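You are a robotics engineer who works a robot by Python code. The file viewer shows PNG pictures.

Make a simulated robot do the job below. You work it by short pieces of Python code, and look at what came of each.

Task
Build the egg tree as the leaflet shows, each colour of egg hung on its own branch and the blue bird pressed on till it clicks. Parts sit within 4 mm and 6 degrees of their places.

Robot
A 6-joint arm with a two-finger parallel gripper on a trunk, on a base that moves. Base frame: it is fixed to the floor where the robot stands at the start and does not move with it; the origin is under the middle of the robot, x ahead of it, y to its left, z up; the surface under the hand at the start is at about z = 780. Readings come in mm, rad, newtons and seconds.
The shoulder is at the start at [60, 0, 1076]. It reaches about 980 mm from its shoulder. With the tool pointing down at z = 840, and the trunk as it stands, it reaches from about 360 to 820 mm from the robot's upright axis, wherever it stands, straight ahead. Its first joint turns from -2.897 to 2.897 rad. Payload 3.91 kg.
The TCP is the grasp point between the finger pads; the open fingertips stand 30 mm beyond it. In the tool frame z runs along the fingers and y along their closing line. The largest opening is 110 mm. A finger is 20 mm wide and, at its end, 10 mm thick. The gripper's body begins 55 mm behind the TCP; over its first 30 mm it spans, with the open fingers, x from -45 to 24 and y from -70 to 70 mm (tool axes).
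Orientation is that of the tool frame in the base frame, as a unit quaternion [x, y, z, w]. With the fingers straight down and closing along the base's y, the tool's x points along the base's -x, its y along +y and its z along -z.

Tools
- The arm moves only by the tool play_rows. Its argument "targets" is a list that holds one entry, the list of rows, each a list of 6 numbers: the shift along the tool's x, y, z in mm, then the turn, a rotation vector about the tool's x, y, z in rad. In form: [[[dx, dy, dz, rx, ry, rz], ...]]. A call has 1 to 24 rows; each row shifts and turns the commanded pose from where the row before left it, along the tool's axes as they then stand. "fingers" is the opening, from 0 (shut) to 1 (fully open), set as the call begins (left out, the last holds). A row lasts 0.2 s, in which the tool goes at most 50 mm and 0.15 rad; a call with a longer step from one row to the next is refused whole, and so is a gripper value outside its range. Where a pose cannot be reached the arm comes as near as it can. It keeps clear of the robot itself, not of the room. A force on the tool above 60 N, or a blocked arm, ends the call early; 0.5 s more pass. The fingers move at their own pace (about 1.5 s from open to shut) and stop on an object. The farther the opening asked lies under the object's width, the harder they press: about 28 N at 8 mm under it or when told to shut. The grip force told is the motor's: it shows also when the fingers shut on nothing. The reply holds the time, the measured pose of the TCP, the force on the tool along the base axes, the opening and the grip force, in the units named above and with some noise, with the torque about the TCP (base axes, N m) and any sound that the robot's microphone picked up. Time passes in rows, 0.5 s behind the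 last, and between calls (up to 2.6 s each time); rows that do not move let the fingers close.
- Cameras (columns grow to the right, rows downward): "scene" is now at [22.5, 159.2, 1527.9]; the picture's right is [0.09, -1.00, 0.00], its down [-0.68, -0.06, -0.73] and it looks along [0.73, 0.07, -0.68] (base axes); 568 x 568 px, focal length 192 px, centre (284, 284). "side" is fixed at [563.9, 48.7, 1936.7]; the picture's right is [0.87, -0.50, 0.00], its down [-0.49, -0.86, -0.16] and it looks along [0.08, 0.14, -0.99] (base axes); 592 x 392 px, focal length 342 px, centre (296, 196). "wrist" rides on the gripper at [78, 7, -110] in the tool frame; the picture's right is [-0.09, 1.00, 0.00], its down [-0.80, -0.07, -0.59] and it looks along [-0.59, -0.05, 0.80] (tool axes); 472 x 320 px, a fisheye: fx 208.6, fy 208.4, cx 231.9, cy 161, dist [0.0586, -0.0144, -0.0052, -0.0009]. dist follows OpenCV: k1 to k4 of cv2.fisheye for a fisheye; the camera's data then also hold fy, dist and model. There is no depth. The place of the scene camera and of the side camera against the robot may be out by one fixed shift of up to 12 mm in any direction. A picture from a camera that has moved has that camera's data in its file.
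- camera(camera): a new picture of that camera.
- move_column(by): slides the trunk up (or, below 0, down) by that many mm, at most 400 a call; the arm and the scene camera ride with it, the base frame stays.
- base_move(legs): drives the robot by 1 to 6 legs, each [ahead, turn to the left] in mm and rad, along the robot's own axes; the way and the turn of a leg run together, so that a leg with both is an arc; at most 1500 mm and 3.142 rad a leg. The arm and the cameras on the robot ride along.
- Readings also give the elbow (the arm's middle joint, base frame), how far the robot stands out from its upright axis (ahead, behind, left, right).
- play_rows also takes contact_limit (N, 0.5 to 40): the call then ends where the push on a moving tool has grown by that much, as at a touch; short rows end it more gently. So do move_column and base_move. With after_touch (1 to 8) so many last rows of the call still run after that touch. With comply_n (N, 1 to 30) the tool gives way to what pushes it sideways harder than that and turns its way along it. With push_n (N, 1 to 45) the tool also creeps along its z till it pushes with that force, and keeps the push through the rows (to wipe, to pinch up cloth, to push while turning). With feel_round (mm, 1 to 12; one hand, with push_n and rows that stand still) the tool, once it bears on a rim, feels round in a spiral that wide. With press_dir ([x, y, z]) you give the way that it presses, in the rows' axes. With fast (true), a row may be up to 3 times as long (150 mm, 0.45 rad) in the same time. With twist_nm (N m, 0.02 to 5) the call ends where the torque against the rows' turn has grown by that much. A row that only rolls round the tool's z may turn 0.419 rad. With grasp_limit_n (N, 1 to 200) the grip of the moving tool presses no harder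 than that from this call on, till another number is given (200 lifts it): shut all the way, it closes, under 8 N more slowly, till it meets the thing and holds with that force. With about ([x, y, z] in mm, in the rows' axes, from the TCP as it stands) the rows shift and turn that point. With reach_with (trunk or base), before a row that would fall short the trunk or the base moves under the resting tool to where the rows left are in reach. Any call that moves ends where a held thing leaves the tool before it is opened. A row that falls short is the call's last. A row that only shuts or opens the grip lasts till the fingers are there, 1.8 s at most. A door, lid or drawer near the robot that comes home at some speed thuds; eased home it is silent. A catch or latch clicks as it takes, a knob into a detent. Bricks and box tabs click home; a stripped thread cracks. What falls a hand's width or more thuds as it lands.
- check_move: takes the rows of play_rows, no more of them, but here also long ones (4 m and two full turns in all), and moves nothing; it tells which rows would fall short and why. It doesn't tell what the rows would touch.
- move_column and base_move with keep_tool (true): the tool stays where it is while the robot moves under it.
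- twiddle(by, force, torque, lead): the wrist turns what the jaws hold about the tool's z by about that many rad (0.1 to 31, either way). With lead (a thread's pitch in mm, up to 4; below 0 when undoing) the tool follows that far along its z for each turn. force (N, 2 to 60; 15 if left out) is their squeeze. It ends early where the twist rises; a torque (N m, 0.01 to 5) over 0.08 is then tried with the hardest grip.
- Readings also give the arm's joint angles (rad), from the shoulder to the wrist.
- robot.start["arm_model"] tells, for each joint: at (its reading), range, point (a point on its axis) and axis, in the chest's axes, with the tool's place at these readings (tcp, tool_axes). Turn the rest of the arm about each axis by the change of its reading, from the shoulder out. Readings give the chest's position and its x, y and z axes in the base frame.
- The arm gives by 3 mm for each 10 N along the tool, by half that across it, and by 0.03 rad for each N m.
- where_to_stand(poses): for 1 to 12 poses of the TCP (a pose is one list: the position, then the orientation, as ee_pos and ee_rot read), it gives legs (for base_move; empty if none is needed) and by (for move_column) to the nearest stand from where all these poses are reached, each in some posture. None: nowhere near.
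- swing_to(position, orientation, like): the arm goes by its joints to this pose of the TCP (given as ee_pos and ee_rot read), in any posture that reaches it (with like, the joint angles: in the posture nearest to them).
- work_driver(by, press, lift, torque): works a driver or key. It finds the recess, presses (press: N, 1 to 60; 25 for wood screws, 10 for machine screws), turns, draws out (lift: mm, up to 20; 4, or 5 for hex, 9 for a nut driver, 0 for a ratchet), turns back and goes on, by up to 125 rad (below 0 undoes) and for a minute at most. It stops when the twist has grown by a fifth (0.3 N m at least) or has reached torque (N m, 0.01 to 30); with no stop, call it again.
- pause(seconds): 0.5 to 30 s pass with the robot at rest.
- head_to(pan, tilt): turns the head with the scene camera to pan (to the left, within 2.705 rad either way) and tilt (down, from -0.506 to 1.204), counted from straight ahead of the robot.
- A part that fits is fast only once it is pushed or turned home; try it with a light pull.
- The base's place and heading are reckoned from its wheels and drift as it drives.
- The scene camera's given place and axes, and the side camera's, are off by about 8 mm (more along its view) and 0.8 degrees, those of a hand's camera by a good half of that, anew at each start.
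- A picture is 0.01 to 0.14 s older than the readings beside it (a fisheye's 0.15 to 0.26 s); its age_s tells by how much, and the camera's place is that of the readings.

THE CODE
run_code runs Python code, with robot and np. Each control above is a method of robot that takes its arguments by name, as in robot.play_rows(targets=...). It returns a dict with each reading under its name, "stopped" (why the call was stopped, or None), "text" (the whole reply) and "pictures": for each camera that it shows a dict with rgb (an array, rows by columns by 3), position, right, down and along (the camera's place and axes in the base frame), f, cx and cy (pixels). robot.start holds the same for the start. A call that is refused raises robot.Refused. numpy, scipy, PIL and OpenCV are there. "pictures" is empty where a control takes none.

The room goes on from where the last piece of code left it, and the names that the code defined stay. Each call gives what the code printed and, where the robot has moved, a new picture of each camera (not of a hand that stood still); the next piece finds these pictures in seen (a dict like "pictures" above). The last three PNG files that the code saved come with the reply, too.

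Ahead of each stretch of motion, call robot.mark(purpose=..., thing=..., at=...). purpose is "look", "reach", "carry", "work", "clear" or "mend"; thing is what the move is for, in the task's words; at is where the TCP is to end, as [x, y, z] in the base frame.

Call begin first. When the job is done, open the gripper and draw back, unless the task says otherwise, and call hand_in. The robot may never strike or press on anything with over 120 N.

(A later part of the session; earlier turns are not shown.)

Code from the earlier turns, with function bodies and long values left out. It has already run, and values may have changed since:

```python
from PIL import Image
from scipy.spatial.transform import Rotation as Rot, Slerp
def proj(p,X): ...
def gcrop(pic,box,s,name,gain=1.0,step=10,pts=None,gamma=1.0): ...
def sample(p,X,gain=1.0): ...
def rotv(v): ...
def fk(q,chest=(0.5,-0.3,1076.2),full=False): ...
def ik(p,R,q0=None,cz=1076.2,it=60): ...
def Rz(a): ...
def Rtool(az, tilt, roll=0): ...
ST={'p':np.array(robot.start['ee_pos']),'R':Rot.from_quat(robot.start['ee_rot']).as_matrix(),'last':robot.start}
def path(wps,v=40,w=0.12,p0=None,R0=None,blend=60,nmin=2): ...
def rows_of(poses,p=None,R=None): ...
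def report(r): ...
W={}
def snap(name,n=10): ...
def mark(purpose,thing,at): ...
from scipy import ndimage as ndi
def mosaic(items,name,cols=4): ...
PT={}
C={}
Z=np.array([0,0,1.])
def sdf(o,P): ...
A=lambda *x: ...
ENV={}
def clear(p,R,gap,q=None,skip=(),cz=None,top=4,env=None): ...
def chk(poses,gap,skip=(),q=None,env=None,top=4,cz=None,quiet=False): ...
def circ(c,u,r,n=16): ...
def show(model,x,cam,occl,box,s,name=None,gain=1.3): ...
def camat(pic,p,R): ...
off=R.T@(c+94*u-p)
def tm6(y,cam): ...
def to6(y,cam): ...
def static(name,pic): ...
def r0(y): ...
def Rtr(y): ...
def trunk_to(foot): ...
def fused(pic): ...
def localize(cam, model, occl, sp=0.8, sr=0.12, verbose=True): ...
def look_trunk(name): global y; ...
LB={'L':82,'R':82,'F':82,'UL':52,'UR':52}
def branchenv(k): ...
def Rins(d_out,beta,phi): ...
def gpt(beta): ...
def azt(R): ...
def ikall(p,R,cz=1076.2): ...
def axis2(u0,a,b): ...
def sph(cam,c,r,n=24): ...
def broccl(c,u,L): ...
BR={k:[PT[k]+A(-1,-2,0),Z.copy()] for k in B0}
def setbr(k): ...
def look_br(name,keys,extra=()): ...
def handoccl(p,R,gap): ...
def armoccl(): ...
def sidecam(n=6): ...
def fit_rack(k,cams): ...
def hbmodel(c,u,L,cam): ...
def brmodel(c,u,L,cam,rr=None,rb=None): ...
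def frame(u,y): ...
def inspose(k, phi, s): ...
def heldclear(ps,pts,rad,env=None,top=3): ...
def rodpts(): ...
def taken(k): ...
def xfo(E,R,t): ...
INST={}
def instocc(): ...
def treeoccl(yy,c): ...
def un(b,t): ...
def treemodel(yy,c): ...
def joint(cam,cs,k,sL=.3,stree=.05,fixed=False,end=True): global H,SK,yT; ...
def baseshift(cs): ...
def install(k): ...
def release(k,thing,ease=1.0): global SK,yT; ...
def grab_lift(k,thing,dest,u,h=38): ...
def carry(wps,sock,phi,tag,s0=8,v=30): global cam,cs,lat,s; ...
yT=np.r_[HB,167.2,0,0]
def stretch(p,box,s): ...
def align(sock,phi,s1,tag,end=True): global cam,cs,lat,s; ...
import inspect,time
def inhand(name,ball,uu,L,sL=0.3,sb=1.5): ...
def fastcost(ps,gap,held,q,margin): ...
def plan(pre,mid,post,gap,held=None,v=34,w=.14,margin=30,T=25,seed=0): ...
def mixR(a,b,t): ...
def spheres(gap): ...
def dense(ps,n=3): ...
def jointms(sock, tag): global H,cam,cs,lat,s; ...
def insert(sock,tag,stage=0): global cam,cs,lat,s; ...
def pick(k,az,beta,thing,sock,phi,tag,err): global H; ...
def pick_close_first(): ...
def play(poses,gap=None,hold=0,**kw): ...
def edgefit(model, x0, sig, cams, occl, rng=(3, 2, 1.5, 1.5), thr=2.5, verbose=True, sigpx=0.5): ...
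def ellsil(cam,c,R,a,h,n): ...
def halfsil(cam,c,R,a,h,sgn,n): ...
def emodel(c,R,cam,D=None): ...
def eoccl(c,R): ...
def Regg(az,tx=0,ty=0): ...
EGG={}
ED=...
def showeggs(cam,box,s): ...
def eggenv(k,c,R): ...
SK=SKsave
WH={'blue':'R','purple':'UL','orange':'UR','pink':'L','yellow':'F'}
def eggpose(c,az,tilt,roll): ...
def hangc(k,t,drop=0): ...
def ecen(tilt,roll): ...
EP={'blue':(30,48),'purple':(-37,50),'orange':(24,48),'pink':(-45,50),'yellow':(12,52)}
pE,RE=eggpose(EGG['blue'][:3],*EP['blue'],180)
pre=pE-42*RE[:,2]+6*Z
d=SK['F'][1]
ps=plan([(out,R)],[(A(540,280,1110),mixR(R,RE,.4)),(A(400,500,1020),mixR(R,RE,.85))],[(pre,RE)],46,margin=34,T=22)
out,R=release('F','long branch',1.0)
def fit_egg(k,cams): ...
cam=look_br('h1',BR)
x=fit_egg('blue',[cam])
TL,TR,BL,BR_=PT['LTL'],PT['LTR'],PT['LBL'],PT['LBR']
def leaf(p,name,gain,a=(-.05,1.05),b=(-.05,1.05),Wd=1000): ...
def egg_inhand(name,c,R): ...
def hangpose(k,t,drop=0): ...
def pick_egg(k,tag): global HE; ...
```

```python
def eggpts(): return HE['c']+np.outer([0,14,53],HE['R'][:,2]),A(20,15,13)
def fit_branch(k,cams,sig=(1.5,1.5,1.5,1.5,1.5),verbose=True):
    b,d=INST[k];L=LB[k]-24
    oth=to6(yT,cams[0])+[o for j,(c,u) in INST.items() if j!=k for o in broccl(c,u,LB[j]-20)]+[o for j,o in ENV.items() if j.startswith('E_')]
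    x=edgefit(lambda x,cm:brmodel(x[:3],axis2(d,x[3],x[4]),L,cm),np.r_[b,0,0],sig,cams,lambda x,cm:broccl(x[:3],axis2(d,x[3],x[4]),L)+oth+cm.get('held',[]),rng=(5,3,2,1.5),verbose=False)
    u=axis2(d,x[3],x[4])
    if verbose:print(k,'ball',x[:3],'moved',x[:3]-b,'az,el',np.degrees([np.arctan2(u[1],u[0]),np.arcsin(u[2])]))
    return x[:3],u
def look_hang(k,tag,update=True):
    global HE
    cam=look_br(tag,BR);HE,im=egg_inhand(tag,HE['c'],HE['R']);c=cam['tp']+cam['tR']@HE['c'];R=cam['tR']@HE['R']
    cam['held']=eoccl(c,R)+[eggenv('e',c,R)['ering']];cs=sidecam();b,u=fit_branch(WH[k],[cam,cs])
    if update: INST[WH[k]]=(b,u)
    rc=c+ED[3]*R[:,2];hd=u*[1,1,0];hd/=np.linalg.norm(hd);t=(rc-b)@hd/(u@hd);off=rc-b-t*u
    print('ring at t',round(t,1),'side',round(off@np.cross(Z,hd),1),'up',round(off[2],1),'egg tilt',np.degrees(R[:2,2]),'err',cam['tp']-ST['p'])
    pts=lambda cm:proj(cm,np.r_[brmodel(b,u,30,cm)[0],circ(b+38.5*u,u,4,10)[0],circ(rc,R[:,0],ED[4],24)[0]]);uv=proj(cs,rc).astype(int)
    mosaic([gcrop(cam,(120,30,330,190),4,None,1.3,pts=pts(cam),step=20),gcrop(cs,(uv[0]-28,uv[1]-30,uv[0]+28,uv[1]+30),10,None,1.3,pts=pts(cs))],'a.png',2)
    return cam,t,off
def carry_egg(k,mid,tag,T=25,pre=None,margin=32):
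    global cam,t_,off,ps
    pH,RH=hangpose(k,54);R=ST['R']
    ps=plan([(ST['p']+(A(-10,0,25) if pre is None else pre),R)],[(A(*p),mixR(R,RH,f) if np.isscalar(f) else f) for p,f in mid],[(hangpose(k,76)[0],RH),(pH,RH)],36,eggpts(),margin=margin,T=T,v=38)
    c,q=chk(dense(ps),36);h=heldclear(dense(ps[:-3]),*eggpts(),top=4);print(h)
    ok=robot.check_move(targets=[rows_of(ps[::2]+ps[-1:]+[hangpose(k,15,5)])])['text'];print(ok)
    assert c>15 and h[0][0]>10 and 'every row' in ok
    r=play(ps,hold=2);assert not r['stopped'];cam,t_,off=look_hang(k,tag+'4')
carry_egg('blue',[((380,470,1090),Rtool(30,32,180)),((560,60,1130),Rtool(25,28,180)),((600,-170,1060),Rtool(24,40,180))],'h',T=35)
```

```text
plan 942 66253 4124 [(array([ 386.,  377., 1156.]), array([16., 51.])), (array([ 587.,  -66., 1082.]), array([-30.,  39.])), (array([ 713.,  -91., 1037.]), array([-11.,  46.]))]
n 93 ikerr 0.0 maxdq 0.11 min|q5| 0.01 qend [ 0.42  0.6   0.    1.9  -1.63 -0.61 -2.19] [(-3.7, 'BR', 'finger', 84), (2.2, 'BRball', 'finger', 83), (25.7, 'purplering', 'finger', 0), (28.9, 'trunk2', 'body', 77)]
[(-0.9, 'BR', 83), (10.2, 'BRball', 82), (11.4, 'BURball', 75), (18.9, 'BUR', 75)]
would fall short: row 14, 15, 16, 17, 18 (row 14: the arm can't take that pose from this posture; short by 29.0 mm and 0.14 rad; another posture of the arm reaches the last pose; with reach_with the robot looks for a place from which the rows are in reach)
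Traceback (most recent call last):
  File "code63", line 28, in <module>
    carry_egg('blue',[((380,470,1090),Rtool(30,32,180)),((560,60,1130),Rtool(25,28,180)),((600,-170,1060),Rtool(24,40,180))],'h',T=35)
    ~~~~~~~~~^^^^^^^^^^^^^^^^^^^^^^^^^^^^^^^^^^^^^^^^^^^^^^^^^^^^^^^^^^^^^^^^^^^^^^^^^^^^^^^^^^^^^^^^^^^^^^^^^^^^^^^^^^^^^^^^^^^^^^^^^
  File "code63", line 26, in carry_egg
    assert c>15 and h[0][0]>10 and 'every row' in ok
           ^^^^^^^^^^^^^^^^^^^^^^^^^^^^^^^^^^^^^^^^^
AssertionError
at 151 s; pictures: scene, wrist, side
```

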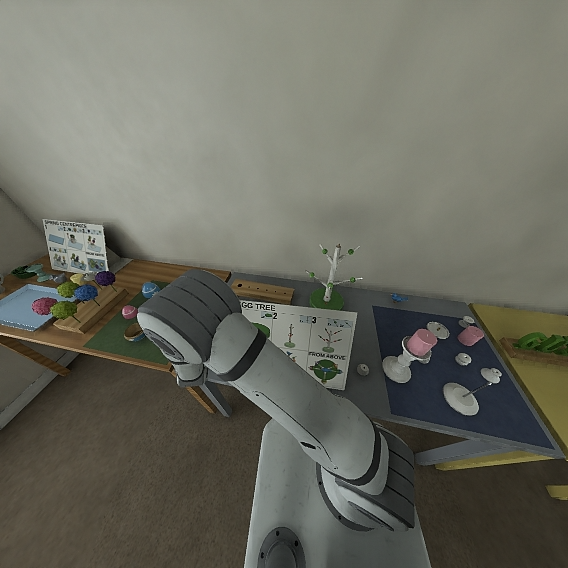

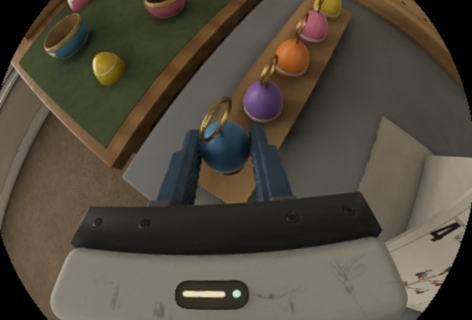

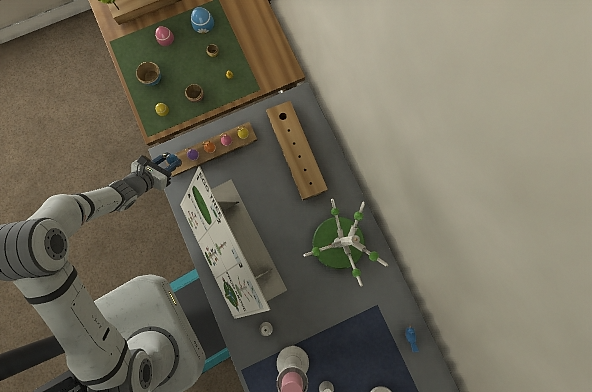

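```python
pH,RH=hangpose('blue',54);R=ST['R'];print(pH,azt(RH))
wps=[(ST['p']+A(-10,0,25),R),(A(380,470,1090),Rtool(30,32,180)),(A(560,60,1130),Rtool(25,28,180)),(A(600,-170,1060),Rtool(24,40,180)),(hangpose('blue',76)[0],RH),(pH,RH)]
ps=path(wps,v=38,w=.14,blend=70);q=np.array(ST['last']['joint angles'])
for p,R_ in ps:
    q,e=ik(p,R_,q);print(p.round(0),azt(R_),q[3:],round(e,3),clear(p,R_,36,q,top=1))
```

```text
[ 657.2  -138.35  968.42] [27. 47.]
[346. 506. 876.] [30. 48.] [ 2.06 -2.13  0.61 -0.4 ] 0.0 [(28.6, 'purplering', 'finger')]
[345. 503. 904.] [30. 47.] [ 2.07 -2.04  0.55 -0.51] 0.0 [(39.8, 'purplering', 'finger')]
[352. 497. 940.] [30. 44.] [ 2.07 -1.86  0.47 -0.73] 0.0 [(61.4, 'purplering', 'finger')]
[358. 491. 976.] [30. 41.] [ 2.05 -1.58  0.4  -1.05] 0.0 [(72.3, 'leaflet', 'body')]
[ 365.  484. 1011.] [30. 38.] [ 2.02 -1.22  0.39 -1.44] 0.0 [(79.1, 'leaflet', 'body')]
[ 372.  476. 1045.] [30. 36.] [ 1.98 -0.9   0.42 -1.8 ] 0.0 [(84.5, 'leaflet', 'finger')]
[ 382.  461. 1071.] [30. 34.] [ 1.96 -0.7   0.46 -2.03] 0.0 [(75.5, 'leaflet', 'finger')]
[ 393.  439. 1087.] [30. 32.] [ 1.97 -0.58  0.49 -2.19] 0.0 [(57.4, 'leaflet', 'finger')]
[ 407.  409. 1096.] [29. 31.] [ 2.   -0.5   0.48 -2.3 ] 0.0 [(34.2, 'leaflet', 'finger')]
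[ 421.  376. 1099.] [29. 31.] [ 2.05 -0.44  0.46 -2.41] 0.0 [(24.3, 'leaflet', 'finger')]
[ 436.  342. 1102.] [29. 31.] [ 2.08 -0.36  0.44 -2.55] 0.0 [(24.9, 'leaflet', 'finger')]
[ 451.  308. 1106.] [28. 30.] [ 2.11 -0.27  0.43 -2.7 ] 0.0 [(28.3, 'leaflet', 'finger')]
[ 466.  275. 1109.] [28. 30.] [ 2.13 -0.17  0.43 -2.86] 0.0 [(32.6, 'leaflet', 'finger')]
[ 481.  241. 1112.] [27. 30.] [ 2.13 -0.07  0.44 -3.  ] 0.027 [(42.5, 'leaflet', 'finger')]
[ 495.  207. 1116.] [27. 29.] [ 2.13  0.03  0.45 -3.  ] 0.193 [(54.6, 'leaflet', 'finger')]
[ 510.  174. 1119.] [26. 29.] [ 2.12  0.12  0.47 -3.  ] 0.35 [(68.6, 'leaflet', 'finger')]
[ 525.  140. 1122.] [26. 29.] [ 2.1  0.2  0.5 -3. ] 0.492 [(83.6, 'leaflet', 'finger')]
[ 539.  106. 1125.] [26. 29.] [ 2.08  0.26  0.53 -3.  ] 0.619 [(98.6, 'BF', 'finger')]
[ 552.   72. 1125.] [25. 29.] [ 2.06  0.33  0.55 -3.  ] 0.748 [(80.8, 'BF', 'finger')]
[ 562.   38. 1120.] [25. 30.] [ 2.05  0.42  0.56 -3.  ] 0.892 [(72.7, 'BF', 'finger')]
[ 570.    3. 1113.] [25. 31.] [ 2.05  0.52  0.55 -3.  ] 1.06 [(66.4, 'BF', 'finger')]
[ 576.  -31. 1102.] [25. 33.] [ 2.05  0.65  0.54 -3.  ] 1.249 [(62.1, 'BF', 'finger')]
[ 582.  -66. 1092.] [24. 35.] [ 2.04  0.77  0.55 -3.  ] 1.431 [(75.6, 'BF', 'finger')]
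[ 588. -101. 1081.] [24. 36.] [ 2.02  0.88  0.57 -3.  ] 1.596 [(81.1, 'leaflet', 'body')]
[ 594. -135. 1070.] [24. 38.] [ 1.99  0.97  0.59 -3.  ] 1.738 [(75.9, 'BR', 'finger')]
[ 605. -157. 1053.] [25. 40.] [ 1.96  1.07  0.61 -3.  ] 1.877 [(64.4, 'BR', 'finger')]
[ 621. -164. 1029.] [25. 43.] [ 1.94  1.2   0.62 -3.  ] 2.028 [(40.8, 'BR', 'finger')]
[ 641. -160.  998.] [27. 45.] [ 1.91  1.36  0.62 -3.  ] 2.19 [(17.0, 'BR', 'finger')]
[ 654. -150.  976.] [27. 47.] [ 1.89  1.47  0.63 -3.  ] 2.295 [(18.6, 'BRball', 'finger')]
[ 657. -138.  968.] [27. 47.] [ 1.9   1.51  0.61 -3.  ] 2.328 [(13.1, 'BRball', 'finger')]
at 151 s; pictures: none, as the robot has not moved
```

```python
def ik3(p,qw,q):
    q=q.copy();q[4:]=qw;ch=(0.5,-0.3,ST['last']['chest position'][2])
    for i in range(12):
        pp,RR,J,ax=fk(q,ch,True);e=p-pp
        if e@e<.01:break
        d=np.linalg.lstsq(np.cross(ax[:3],pp-J[:3]).T,e,rcond=1e-2)[0];q[[0,1,3]]+=d*min(1,.3/np.abs(d).max())
    U,_,Vt=np.linalg.svd(RR);return q,U@Vt,np.linalg.norm(e)
def jpath(wps,v=38,w=.12,blend=70,p0=None,q0=None):
    q=ik(ST['p'],ST['R'],np.array(ST['last']['joint angles']),ST['last']['chest position'][2])[0] if q0 is None else q0
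    X=np.array([np.r_[ST['p'] if p0 is None else p0,q[4:]]]+[np.r_[a,b] for a,b in wps]);D=np.diff(X,axis=0)
    seg=np.maximum(np.maximum(np.linalg.norm(D[:,:3],axis=1)/v,np.abs(D[:,3:]).max(1)/w),1e-3);s=np.r_[0,np.cumsum(seg)]
    lin=lambda t:np.array([np.interp(t,s,X[:,k]) for k in range(6)])
    def at(t):
        for i in range(1,len(s)-1):
            b=min(blend/v,seg[i-1]/2,seg[i]/2)
            if abs(t-s[i])<b: u=(t-s[i]+b)/(2*b);return (1-u)**2*lin(s[i]-b)+2*u*(1-u)*X[i]+u*u*lin(s[i]+b)
        return lin(t)
    n=2
    while True:
        wt=np.minimum(1,np.minimum(np.arange(1,n+1),np.arange(n,0,-1))/2.5)
        if wt.sum()>=s[-1]:break
        n+=1
    out=[];qs=[];em=0
    for t in np.cumsum(wt)/wt.sum()*s[-1]:
        x=at(t);q,R,e=ik3(x[:3],x[3:],q);out.append((x[:3],R));qs.append(q);em+=e
    return out,np.array(qs),em
def jplan(pre,mid,post,gap,held=None,margin=32,T=25,v=38,ends=(2,3)):
    rng=np.random.default_rng(0);t0=time.time();S=spheres(gap);ch=(0.5,-0.3,ST['last']['chest position'][2])
    if held is not None:S=np.r_[S,np.c_[held[0],held[1]]]
    def cost(mid):
        ps,qs,em=jpath(pre+mid+post,v);P=np.array([p for p,R in ps]);n=len(ps)
        Q=np.concatenate([np.r_[S[:,:3]@R.T+p,np.linspace(*fk(q,ch,True)[2][[4,3]],7)[1:]] for (p,R),q in zip(ps,qs)])
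        D=(np.min([sdf(o,Q) for o in ENV.values()],0).reshape(n,-1)-np.r_[S[:,3],[38]*6]).min(1)
        mg=np.minimum(margin,np.minimum(D[0]+.35*np.linalg.norm(P-P[0],axis=1),D[-1]+.35*np.linalg.norm(P-P[-1],axis=1)))
        rot=np.array([Rot.from_matrix(a[1].T@b[1]).magnitude() for a,b in zip(ps[:-1],ps[1:])])
        return np.linalg.norm(np.diff(P,axis=0),axis=1).sum()+4*n+60*rot.sum()+3000*np.maximum(0,rot-.14).sum()+1.0*(np.maximum(0,mg-D)**2).sum()+5*em+300*np.maximum(0,.55-qs[:,3]).sum()+300*np.maximum(0,qs[:,3]-2.45).sum()+20*np.linalg.norm(np.diff(qs,axis=0),axis=1).sum()+500*np.maximum(0,np.abs(qs[:,4:])-[2.7,1.9,2.85]).sum()
    best=cost(mid);c0=best;n=0
    while time.time()-t0<T:
        k=rng.integers(len(mid));sc=rng.choice([.3,.6,1.2]);m=list(mid);m[k]=(mid[k][0]+rng.normal(0,18*sc,3),mid[k][1]+rng.normal(0,.12*sc,3)*(rng.random()<.6));c=cost(m);n+=1
        if c<best:best,mid=c,m
    print('jplan',n,round(c0),round(best),[(p.round(0),w) for p,w in mid]);return jpath(pre+mid+post,v)
def qw(p,R,sign): 
    c=[q for q in ikall(p,R,ST['last']['chest position'][2])]
    q=c[0].copy()
    if np.sign(q[5])!=sign: q[4]=(q[4]+2*np.pi)%(2*np.pi)-np.pi;q[6]=(q[6]+2*np.pi)%(2*np.pi)-np.pi;q[5]*=-1
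    return ik(p,R,q,ST['last']['chest position'][2])[0][4:]
def route(pre,mids,post,sign,gap,held=None,**kw):
    s0=np.sign(ST['last']['joint angles'][5]);a=[(p,qw(p,R,s0)) for p,R in pre];b=[(p,qw(p,R,sign)) for p,R in post]
    P=np.array([a[-1][0]]+[A(*m) for m in mids]+[b[0][0]]);f=np.cumsum(np.linalg.norm(np.diff(P,axis=0),axis=1));f/=f[-1]
    ps,qs,_=jplan(a,[(A(*m),a[-1][1]*(1-t)+b[0][1]*t) for m,t in zip(mids,f)],b,gap,held,**kw);ps[-1]=post[-1]
    c,q=chk(dense(ps),gap);cm,_=chk(dense(ps)[9:-9],gap,q=qs[2])
    h=heldclear(dense(ps[:-3]),*held,top=4) if held is not None else [(99,)];print(h,'max row',np.linalg.norm(np.array(rows_of(ps))[:,3:],axis=1).max().round(3))
    i=np.abs(qs[:,5]).argmin();idx=sorted(set(np.linspace(0,len(ps)-1,min(len(ps),17)).round().astype(int))|set(np.clip(np.arange(i-3,i+4),0,len(ps)-1)))
    ok=robot.check_move(targets=[rows_of([ps[j] for j in idx])])['text'];print(ok)
    return ps,c,cm,h[0][0],'every row' in ok
ps,c,cm,h,ok=route([(ST['p']+A(-10,0,25),R)],[(380,450,1110),(560,40,1120),(610,-180,1040)],[(hangpose('blue',76)[0],RH),(pH,RH)],-1,36,eggpts(),T=30)
print([tuple(azt(R_)) for p,R_ in ps[::3]])
```

```text
jplan 1632 1254 1111 [(array([ 380.,  351., 1116.]), array([-1.92,  0.18, -0.92])), (array([ 521.,   60., 1122.]), array([-1.94, -0.47, -1.56])), (array([ 618., -132., 1000.]), array([-1.7 , -0.64, -2.15]))]
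n 81 ikerr 0.0 maxdq 0.07 min|q5| 0.01 qend [ 0.42  0.6   0.    1.9  -1.63 -0.61 -2.19] [(13.1, 'BRball', 'finger', 80), (19.6, 'BR', 'finger', 76), (25.7, 'purplering', 'finger', 0), (34.4, 'leaflet', 'finger', 18)]
n 63 ikerr 0.0 maxdq 0.07 min|q5| 0.01 qend [ 0.43  0.46  0.    2.03 -1.71 -0.63 -2.12] [(22.8, 'BR', 'finger', 62), (34.4, 'leaflet', 'finger', 9), (35.3, 'BF', 'finger', 53), (42.0, 'BRball', 'finger', 62)]
[(24.2, 'BR', 71), (29.4, 'eggrack', 0), (31.0, 'BF', 60), (31.4, 'BRball', 71)] max row 0.028
would fall short: row 10 (row 10: the arm can't take that pose from this posture; short by 24.0 mm and 0.017 rad; another posture of the arm reaches the last pose; with reach_with the robot looks for a place from which the rows are in reach)
[(np.float64(30.0), np.float64(48.0)), (np.float64(32.0), np.float64(45.0)), (np.float64(37.0), np.float64(46.0)), (np.float64(38.0), np.float64(48.0)), (np.float64(35.0), np.float64(46.0)), (np.float64(33.0), np.float64(45.0)), (np.float64(32.0), np.float64(44.0)), (np.float64(31.0), np.float64(44.0)), (np.float64(28.0), np.float64(47.0))]
at 151 s; pictures: scene, wrist, side
```

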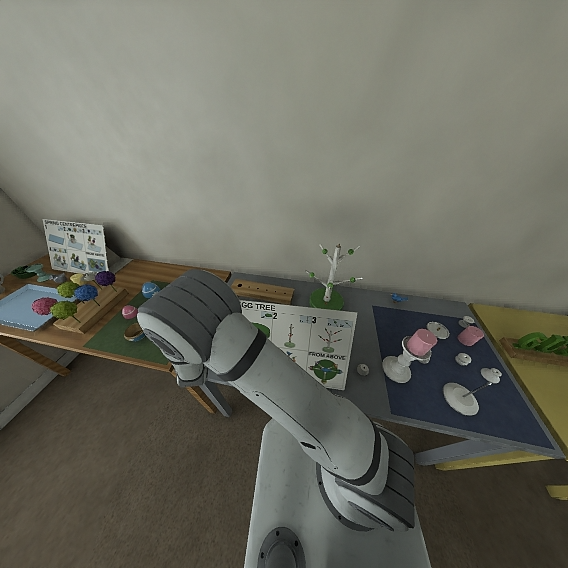

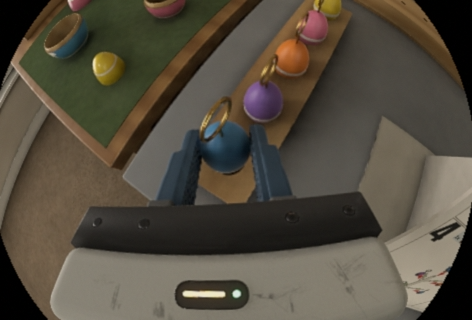

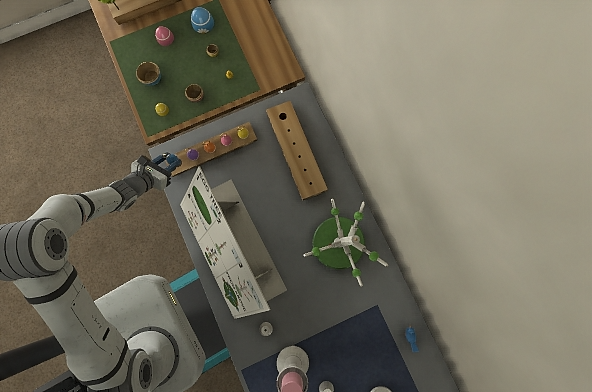

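```python
def qtrack(ps):
    q=np.array(ST['last']['joint angles']);out=[]
    for p,R_ in dense(ps): q,e=ik(p,R_,q,ST['last']['chest position'][2]);out.append(q)
    return np.array(out)[2::3]
qs=qtrack(ps);print(len(ps));print(np.c_[[p for p,_ in ps],qs[:,4:]][6:16])
print(robot.check_move(targets=[rows_of(ps[:24])])['text'])
i0=np.abs(qs[:,5]).argmin();ax5=fk(qs[i0],full=True)[3][4]
for e in(-.02,-.01,-.005,.005,.01,.02):
    pv=[(p,rotv(ax5*e*np.exp(-((i-i0)/4)**2))@R_) for i,(p,R_) in enumerate(ps)]
    print(e,robot.check_move(targets=[rows_of(pv[:24])])['text'][:150])
```

```text
27
[[ 369.47  392.73 1054.42   -1.97    0.29   -0.79]
 [ 375.67  370.66 1081.86   -1.95    0.23   -0.86]
 [ 384.81  345.24 1101.45   -1.94    0.17   -0.93]
 [ 396.92  316.42 1113.11   -1.93    0.1    -1.  ]
 [ 411.97  284.24 1116.91   -1.93    0.03   -1.07]
 [ 428.18  250.74 1117.6    -1.93   -0.04   -1.14]
 [ 444.39  217.23 1118.3    -1.93   -0.12   -1.22]
 [ 460.6   183.73 1118.99   -1.93   -0.19   -1.29]
 [ 476.81  150.22 1119.68   -1.93   -0.27   -1.36]
 [ 493.02  116.74 1120.3    -1.94   -0.34   -1.44]]
would fall short: row 12 (row 12: the arm can't take that pose from this posture; short by 25.0 mm and 0.017 rad; another posture of the arm reaches the last pose; with reach_with the robot looks for a place from which the rows are in reach)
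-0.02 every row is in reach
-0.01 every row is in reach
-0.005 every row is in reach
0.005 every row is in reach
0.01 every row is in reach
0.02 every row is in reach
at 151 s; pictures: scene, wrist, side
```

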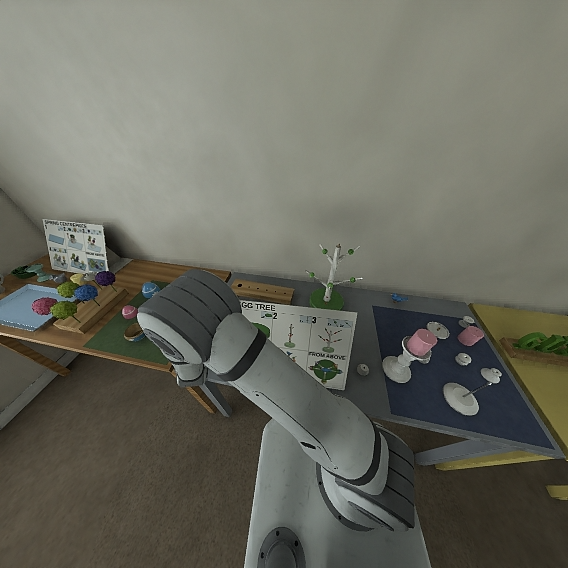

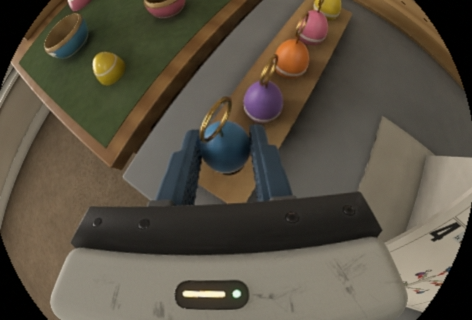

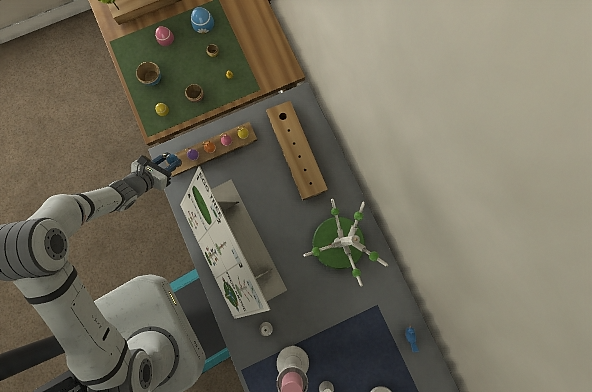

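```python
def fit_rows(wps,last,nmax=23):
    for v in np.arange(36,49.6,1.):
        ps,qs,_=jpath(wps,v,w=.12*v/36)
        if len(ps)<=nmax:break
    ps[-1]=last;return ps,qs
def desing(ps,qs):
    i0=np.abs(qs[:,5]).argmin()
    if abs(qs[i0,5])>.15: return ps,'every row' in robot.check_move(targets=[rows_of(ps[:24])])['text']
    ax5=fk(qs[i0],full=True)[3][4];es=np.arange(-.04,.041,.005);var=lambda e:[(p,rotv(ax5*e*np.exp(-((i-i0)/3.5)**2))@R_) for i,(p,R_) in enumerate(ps)]
    ok=np.array(['every row' in robot.check_move(targets=[rows_of(var(e)[:24])])['text'] for e in es]);dist=ndi.distance_transform_edt(np.r_[0,ok,0])[1:-1];e=es[dist.argmax()]
    print('bend variants ok',ok.astype(int),'chosen',round(e,3));pv=var(e);pv[-1]=ps[-1];return pv,bool(ok.any())
def jplan_w(pre,mid,post,*a,**kw):
    global jpath
    rec={};jp=jpath
    def spy(w,*x,**y): rec['w']=w;return jp(w,*x,**y)
    jpath=spy
    try: jplan(pre,mid,post,*a,**kw)
    finally: jpath=jp
    return rec['w']
def route(pre,mids,post,sign,gap,held=None,**kw):
    s0=np.sign(ST['last']['joint angles'][5]);a=[(p,qw(p,R,s0)) for p,R in pre];b=[(p,qw(p,R,sign)) for p,R in post]
    P=np.array([a[-1][0]]+[A(*m) for m in mids]+[b[0][0]]);f=np.cumsum(np.linalg.norm(np.diff(P,axis=0),axis=1));f/=f[-1]
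    wps=jplan_w(a,[(A(*m),a[-1][1]*(1-t)+b[0][1]*t) for m,t in zip(mids,f)],b,gap,held,**kw);ps,qs=fit_rows(wps,post[-1]);ps,ok=desing(ps,qs)
    c,q=chk(dense(ps),gap);cm,_=chk(dense(ps)[8:-8],gap,q=qs[2])
    h=heldclear(dense(ps[:-2]),*held,top=4) if held is not None else [(99,)];rw=np.array(rows_of(ps));mx=np.linalg.norm(rw[:,3:],axis=1).max();print(h,'rows',len(ps),'max turn',mx.round(3),ok)
    return ps,c,cm,h[0][0],ok and mx<.149
ps,c,cm,h,ok=route([(ST['p']+A(-10,0,25),R)],[(380,365,1125),(521,60,1130),(615,-140,1005)],[(hangpose('blue',76)[0],RH),(pH,RH)],-1,36,eggpts(),T=15,margin=42)
if c>10 and cm>18 and h>15 and ok:
    r=play(ps,hold=1);print(r['text'].split('head pan')[1]);cam,t_,off=look_hang('blue','h4')
```

```text
jplan 797 1171 1146 [(array([ 379.,  374., 1126.]), array([-1.98,  0.28, -0.93])), (array([ 555.,   29., 1129.]), array([-1.88, -0.45, -1.69])), (array([ 604., -114., 1010.]), array([-1.78, -0.57, -2.04]))]
bend variants ok [0 0 0 1 0 0 1 0 1 1 0 1 1 0 0 1 0] chosen -0.025
n 69 ikerr 0.0 maxdq 0.53 min|q5| 0.01 qend [ 0.42  0.6   0.    1.9  -1.63 -0.61 -2.19] [(13.1, 'BRball', 'finger', 68), (19.2, 'BR', 'finger', 64), (25.9, 'purplering', 'finger', 0), (35.9, 'purpletop', 'finger', 0)]
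n 53 ikerr 0.0 maxdq 0.53 min|q5| 0.01 qend [ 0.41  0.44  0.    2.03 -1.76 -0.58 -2.05] [(21.6, 'BR', 'finger', 52), (40.0, 'BRball', 'finger', 52), (41.7, 'BF', 'finger', 44), (45.0, 'leaflet', 'finger', 7)]
[(14.0, 'BR', 62), (25.9, 'BRball', 62), (30.4, 'eggrack', 0), (32.1, 'purplering', 0)] rows 23 max turn 0.037 True
at 151 s; pictures: scene, wrist, side
```

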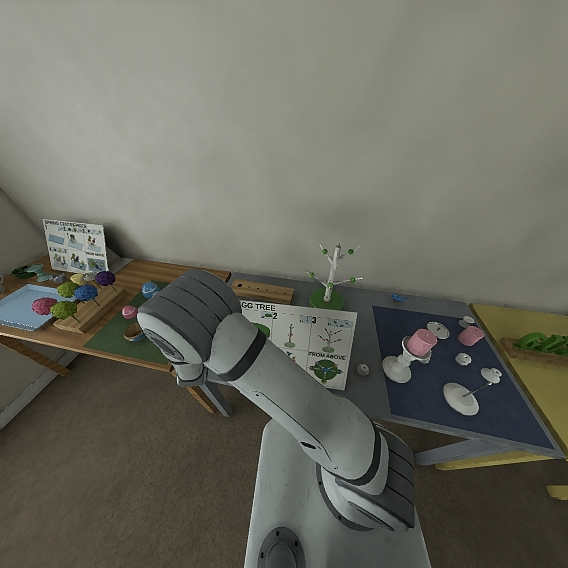

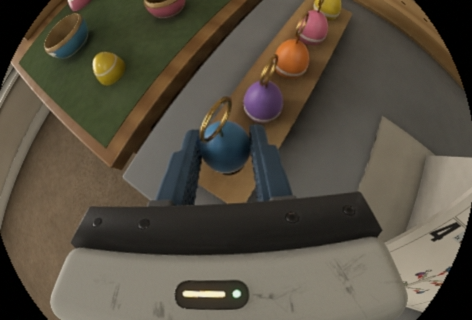

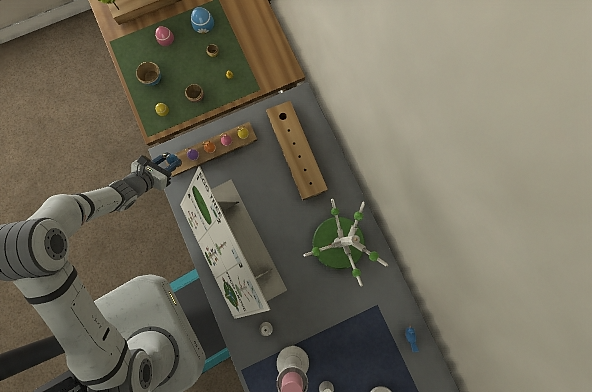

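```python
def swing(p,w,gap,held=None,need=30):
    q0=np.array(ST['last']['joint angles']);q1,R1,e=ik3(A(*p),A(*w),q0);assert e<.5
    ch=(0.5,-0.3,ST['last']['chest position'][2]);qs=np.linspace(q0,q1,25);ps=[fk(q,ch) for q in qs]
    c=min(clear(a,b,gap,q,top=1)[0] for (a,b),q in zip(ps,qs));h=heldclear(ps,*held,top=1) if held is not None else [(99,)];print('swing clear',c,h)
    assert c[0]>need and h[0][0]>need
    r=robot.swing_to(position=[float(x) for x in p],orientation=[float(x) for x in Rot.from_matrix(R1).as_quat()],like=[float(x) for x in q1])
    ST.update(last=r,p=A(*p),R=R1);report(r);print(r['text'].split('head pan')[1]);return r
def jgo(wps,gap,held=None,last=None,need=(10,10),hold=0,setgap=None,v=38,skip=()):
    ps,qs,em=jpath(wps,v)
    if last is not None: ps[-1]=last
    c,q=chk(dense(ps),gap,skip=skip);h=heldclear(dense(ps[:-2]),*held,top=3) if held is not None else [(99,)];print(h)
    assert c>need[0] and h[0][0]>need[1] and 'every row' in robot.check_move(targets=[rows_of(ps[:24])])['text']
    r=play(ps,hold=hold,gap=setgap);assert not r['stopped'];return r
jgo([(ST['p']+A(-10,0,25),qw(ST['p']+A(-10,0,25),R,1)),(A(365,430,1090),A(-1.98,.36,-.8)),(A(385,370,1130),A(-1.96,.28,-.92))],36,eggpts())
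swing((550,30,1130),(-1.9,-.42,-1.66),36,eggpts())
p76=hangpose('blue',78)[0]
jgo([(A(600,-150,1030),A(-1.78,-.58,-2.05)),(p76,qw(p76,RH,-1)),(pH,qw(pH,RH,-1))],36,eggpts(),last=(pH,RH),hold=2)
cam,t_,off=look_hang('blue','h4')
```

```text
n 33 ikerr 0.0 maxdq 0.03 min|q5| 0.28 qend [-0.96 -0.    0.    2.33 -1.96  0.28 -0.92] [(25.6, 'purplering', 'finger', 0), (34.6, 'purpletop', 'finger', 0), (37.6, 'leaflet', 'body', 0), (38.4, 'purple', 'finger', 0)]
[(29.0, 'eggrack', 0), (31.9, 'purplering', 0), (33.7, 'purpletop', 0)]
stopped: None | pos [ 384.7  368.8 1130.9] err [-0.3 -1.2  0.9] rerr(deg) [-0.07  0.27  0.51] F [-0.1, -0.4, 0.6] T [-0.02, 0.0, 0.01] gap 34.9 13.9 q [-0.955, -0.009, 0.0, 2.335, -1.967, 0.269, -0.918] chest [-0.1, -0.9, 1076.5]
   extra {"joints allow a turn about the tool's z of": [3.84, -2.094]}
swing clear (50.1, 'leaflet', 'finger') [(39.6, 'leaflet', 5)]
Traceback (most recent call last):
  File "code68", line 16, in <module>
    swing((550,30,1130),(-1.9,-.42,-1.66),36,eggpts())
    ~~~~~^^^^^^^^^^^^^^^^^^^^^^^^^^^^^^^^^^^^^^^^^^^^^
  File "code68", line 7, in swing
    r=robot.swing_to(position=[float(x) for x in p],orientation=[float(x) for x in Rot.from_matrix(R1).as_quat()],like=[float(x) for x in q1])
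Refused: it found no way there; nothing moved
at 154 s; pictures: scene, wrist, side
```

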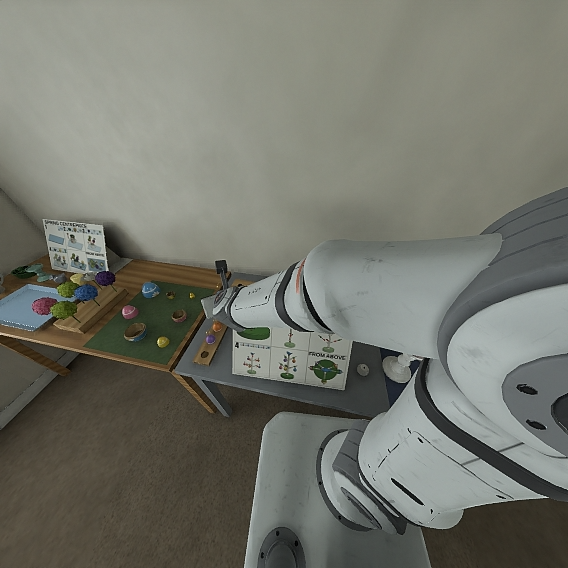

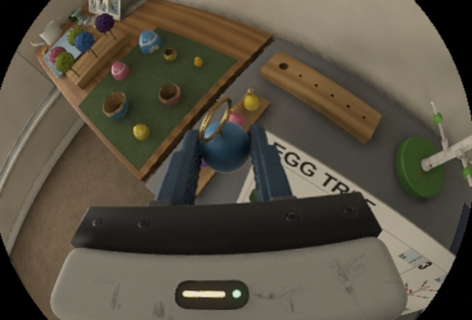

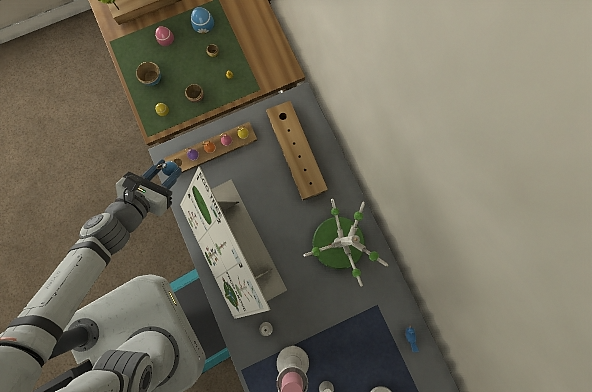

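```python
for v,w4 in((38,-1.93),(25,-1.93),(18,-1.93),(25,-1.57)):
    ps,qs,_=jpath([(A(430,250,1130),A(w4,-.04,-3.07-w4)),(A(500,110,1130),A(w4,-.32,-3.35-w4))],v)
    i0=np.abs(qs[:,5]).argmin();J=fk(qs[i0],full=True)[3];out=[]
    for ax in(J[4],np.cross(J[4],J[3])):
        var=lambda e:[(p,rotv(ax*e*np.exp(-((i-i0)*v/150)**2))@R_) for i,(p,R_) in enumerate(ps)]
        out.append([int('every row' in robot.check_move(targets=[rows_of(var(e)+[(pH,RH)])])['text']) for e in np.arange(-.02,.021,.004)])
    print(v,w4,len(ps),out)
```

```text
38 -1.93 10 [[1, 1, 1, 1, 1, 1, 1, 1, 0, 0, 0], [0, 0, 0, 1, 1, 1, 0, 0, 0, 0, 0]]
25 -1.93 13 [[0, 0, 1, 0, 0, 0, 1, 0, 0, 0, 0], [0, 0, 1, 1, 1, 0, 0, 0, 0, 0, 0]]
18 -1.93 18 [[0, 0, 0, 1, 0, 1, 1, 0, 1, 1, 1], [0, 0, 1, 1, 1, 1, 0, 0, 0, 0, 0]]
25 -1.57 13 [[1, 1, 1, 1, 0, 1, 0, 1, 0, 1, 0], [0, 0, 0, 1, 1, 1, 0, 0, 0, 0, 0]]
at 154 s; pictures: scene, wrist, side
```

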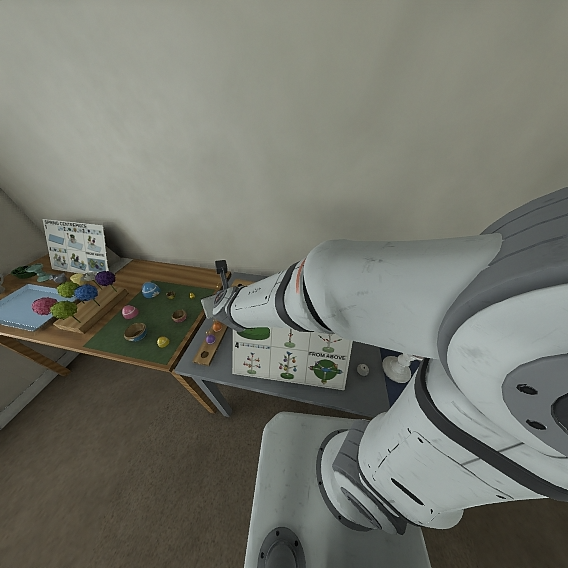

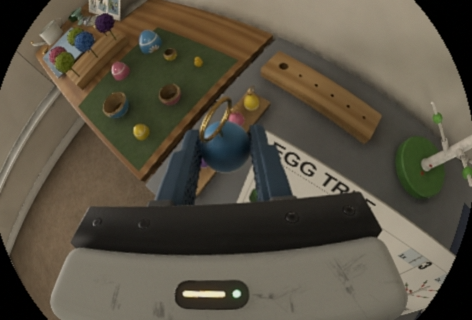

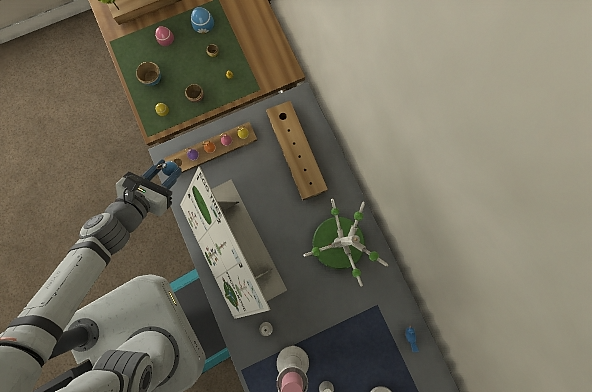

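```python
def desing(ps,qs,tail=[]):
    i0=np.abs(qs[:,5]).argmin();J=fk(qs[i0],full=True)[3];a1,a2=J[4],np.cross(J[4],J[3])
    var=lambda e,f:[(p,rotv((a1*e+a2*f)*np.exp(-((i-i0)/3.5)**2))@R_) for i,(p,R_) in enumerate(ps)]
    es=np.arange(-.03,.031,.006);fs=[-.008,-.004,0,.004,.008]
    ok=np.array([['every row' in robot.check_move(targets=[rows_of(var(e,f)[:23]+tail)])['text'] for e in es] for f in fs]);sc=ndi.gaussian_filter(ok.astype(float),1,mode='constant')*ok
    j,i=np.unravel_index(sc.argmax(),sc.shape);print('bend score',sc.max().round(2),es[i].round(3),fs[j]);return var(es[i],fs[j]),sc.max()
ps,qs,_=jpath([(A(430,250,1132),A(-1.93,-.04,-1.14)),(A(545,20,1128),A(-1.9,-.45,-1.66))],38);ps,sc_=desing(ps,qs,[(pH,RH)])
c,q=chk(dense(ps),36);h=heldclear(dense(ps),*eggpts());print(h)
assert sc_>.55 and c>30 and h[0][0]>30
r=play(ps);print(r['text'].split('head pan')[1]);assert r['joint angles'][5]<-.3 and not r['stopped']
p76=hangpose('blue',78)[0]
jgo([(A(600,-150,1030),A(-1.78,-.58,-2.05)),(p76,qw(p76,RH,-1)),(pH,qw(pH,RH,-1))],36,eggpts(),last=(pH,RH),hold=2)
cam,t_,off=look_hang('blue','h4')
```

```text
bend score 0.89 -0.012 -0.004
n 36 ikerr 0.0 maxdq 1.02 min|q5| 0.01 qend [ 0.13  0.02  0.    2.25 -1.9  -0.45 -1.66] [(55.6, 'leaflet', 'finger', 9), (77.7, 'strut0', 'finger', 8), (86.0, 'BF', 'finger', 33), (104.5, 'BFball', 'finger', 35)]
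[(45.7, 'leaflet', 13), (68.5, 'strut0', 10), (75.0, 'BF', 35)]
stopped: None | pos [ 545.8   21.4 1126.5] err [ 0.8  1.4 -1.5] rerr(deg) [0.09 0.16 0.24] F [-0.3, -0.4, -0.5] T [-0.01, -0.03, 0.0] gap 34.9 13.1 q [0.131, 0.026, 0.0, 2.241, -1.902, -0.454, -1.658] chest [-0.2, -1.0, 1076.5]
   extra {"joints allow a turn about the tool's z of": [4.712, -1.222]}
, tilt: [0.093, 0.749]
n 30 ikerr 0.0 maxdq 0.03 min|q5| 0.45 qend [ 0.42  0.6   0.    1.9  -1.63 -0.61 -2.19] [(13.1, 'BRball', 'finger', 29), (18.9, 'BR', 'finger', 24), (55.3, 'leaflet', 'body', 12), (61.2, 'BF', 'finger', 8)]
[(19.1, 'BR', 23), (37.4, 'BRball', 23), (59.4, 'BF', 6)]
stopped: None | pos [ 659.3 -138.1  966. ] err [ 2.1   0.25 -2.42] rerr(deg) [-0.01 -0.11  0.44] F [-0.2, -0.4, 0.6] T [-0.01, -0.03, 0.01] gap 34.9 13.7 q [0.421, 0.614, 0.0, 1.895, -1.634, -0.618, -2.19] chest [0.1, -1.1, 1076.5]
   extra {'mean force': [0.16, 0.44, -0.05], "joints allow a turn about the tool's z of": [5.061, -0.698]}
h4 cam in tool [  78.6     7.66 -108.22] sd [0. 0. 0.] imgsd 3.679103094196133
fit [-3.93  0.05 23.94  0.77 -0.17  4.55] 
 sd [0.35 0.17 0.53 0.23 0.22 0.58] n [54] med px 0.295
R ball [680.01 -88.21 972.1 ] moved [-0.37 -1.11 -1.71] az,el [-103.11   30.41]
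ring at t 50.2 side 3.8 up 2.8 egg tilt [ 0.65 -0.3 ] err [ 2.97  0.47 -2.2 ]
at 159 s; pictures: scene, wrist, side, a.png
```

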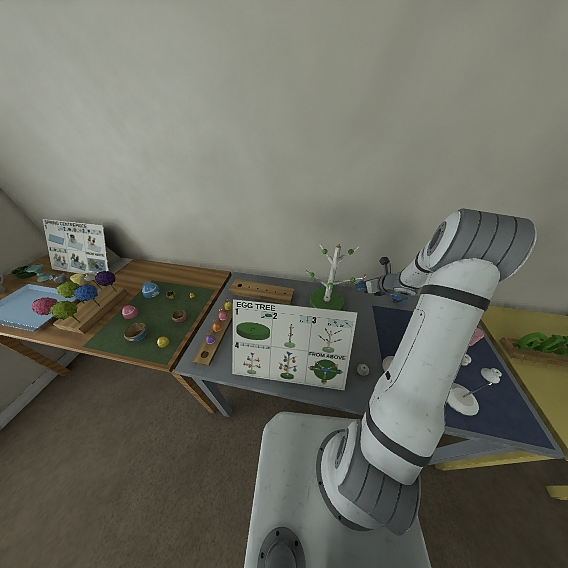

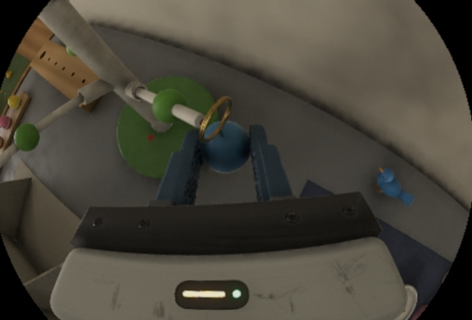

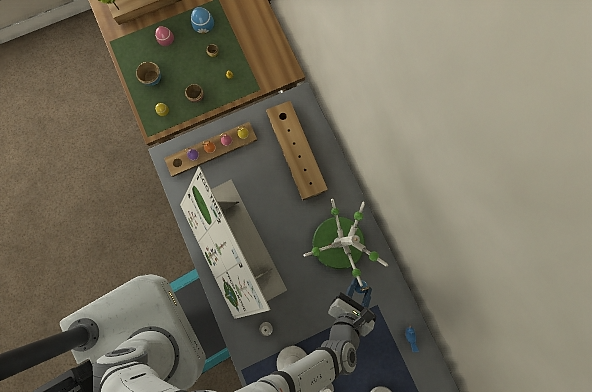

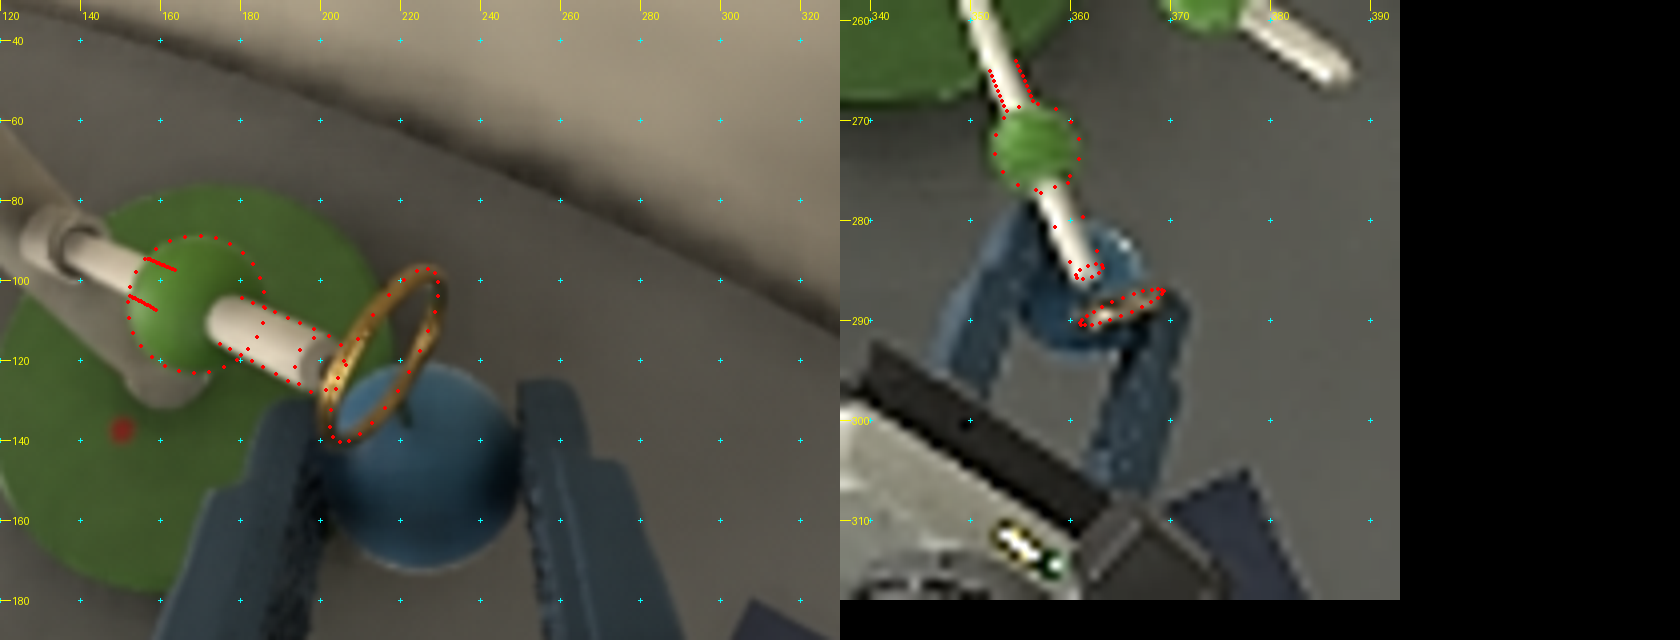

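```python
def thread(k,tag,tend=17,drop=5.0):
    global cam,t_,off
    b,u=INST[WH[k]];p=ST['p'].copy();R=ST['R'];at=lambda t,f,dr:(p-off*f+(t-t_)*u-dr*Z,R)
    ps=[at(t_-1,.6,0),at(min(t_-3,45),1,0),at(40,1,0),at(34,1,0.5),at(27,1,1.5),at(21,1,2.5),at(tend+1,1,drop-1),at(tend,1,drop)]
    c,q=chk(ps,47,top=2);assert c>3
    r=play(ps,hold=2);cam,t_,off=look_hang(k,tag+'5')
thread('blue','h')
```

```text
n 8 ikerr 0.0 maxdq 0.03 min|q5| 0.58 qend [ 0.37  0.64  0.    1.94 -1.49 -0.58 -2.31] [(14.4, 'BRball', 'finger', 0), (21.8, 'BR', 'finger', 0)]
stopped: None | pos [ 661.7 -109.4  941.9] err [ 1.75  0.23 -1.89] rerr(deg) [-0.01 -0.11  0.44] F [0.2, 0.2, 0.3] T [0.01, -0.01, -0.02] gap 34.9 13.2 q [0.365, 0.646, 0.0, 1.927, -1.494, -0.586, -2.304] chest [-0.0, -1.1, 1076.5]
   extra {'mean force': [0.23, 0.01, 0.22], "joints allow a turn about the tool's z of": [5.236, -0.698]}
h5 cam in tool [  79.46    7.68 -109.8 ] sd [0. 0. 0.] imgsd 4.016098993023183
fit [-2.28  0.14 22.25 -0.77 -0.5  -1.22] 
 sd [0.42 0.21 0.57 0.31 0.22 0.47] n [43] med px 0.235
R ball [679.07 -89.17 972.81] moved [-0.95 -0.96  0.71] az,el [-103.25   29.26]
ring at t 16.5 side -0.5 up -1.4 egg tilt [-0.19 -0.71] err [ 2.37  0.38 -0.81]
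at 161 s; pictures: scene, wrist, side, a.png
```

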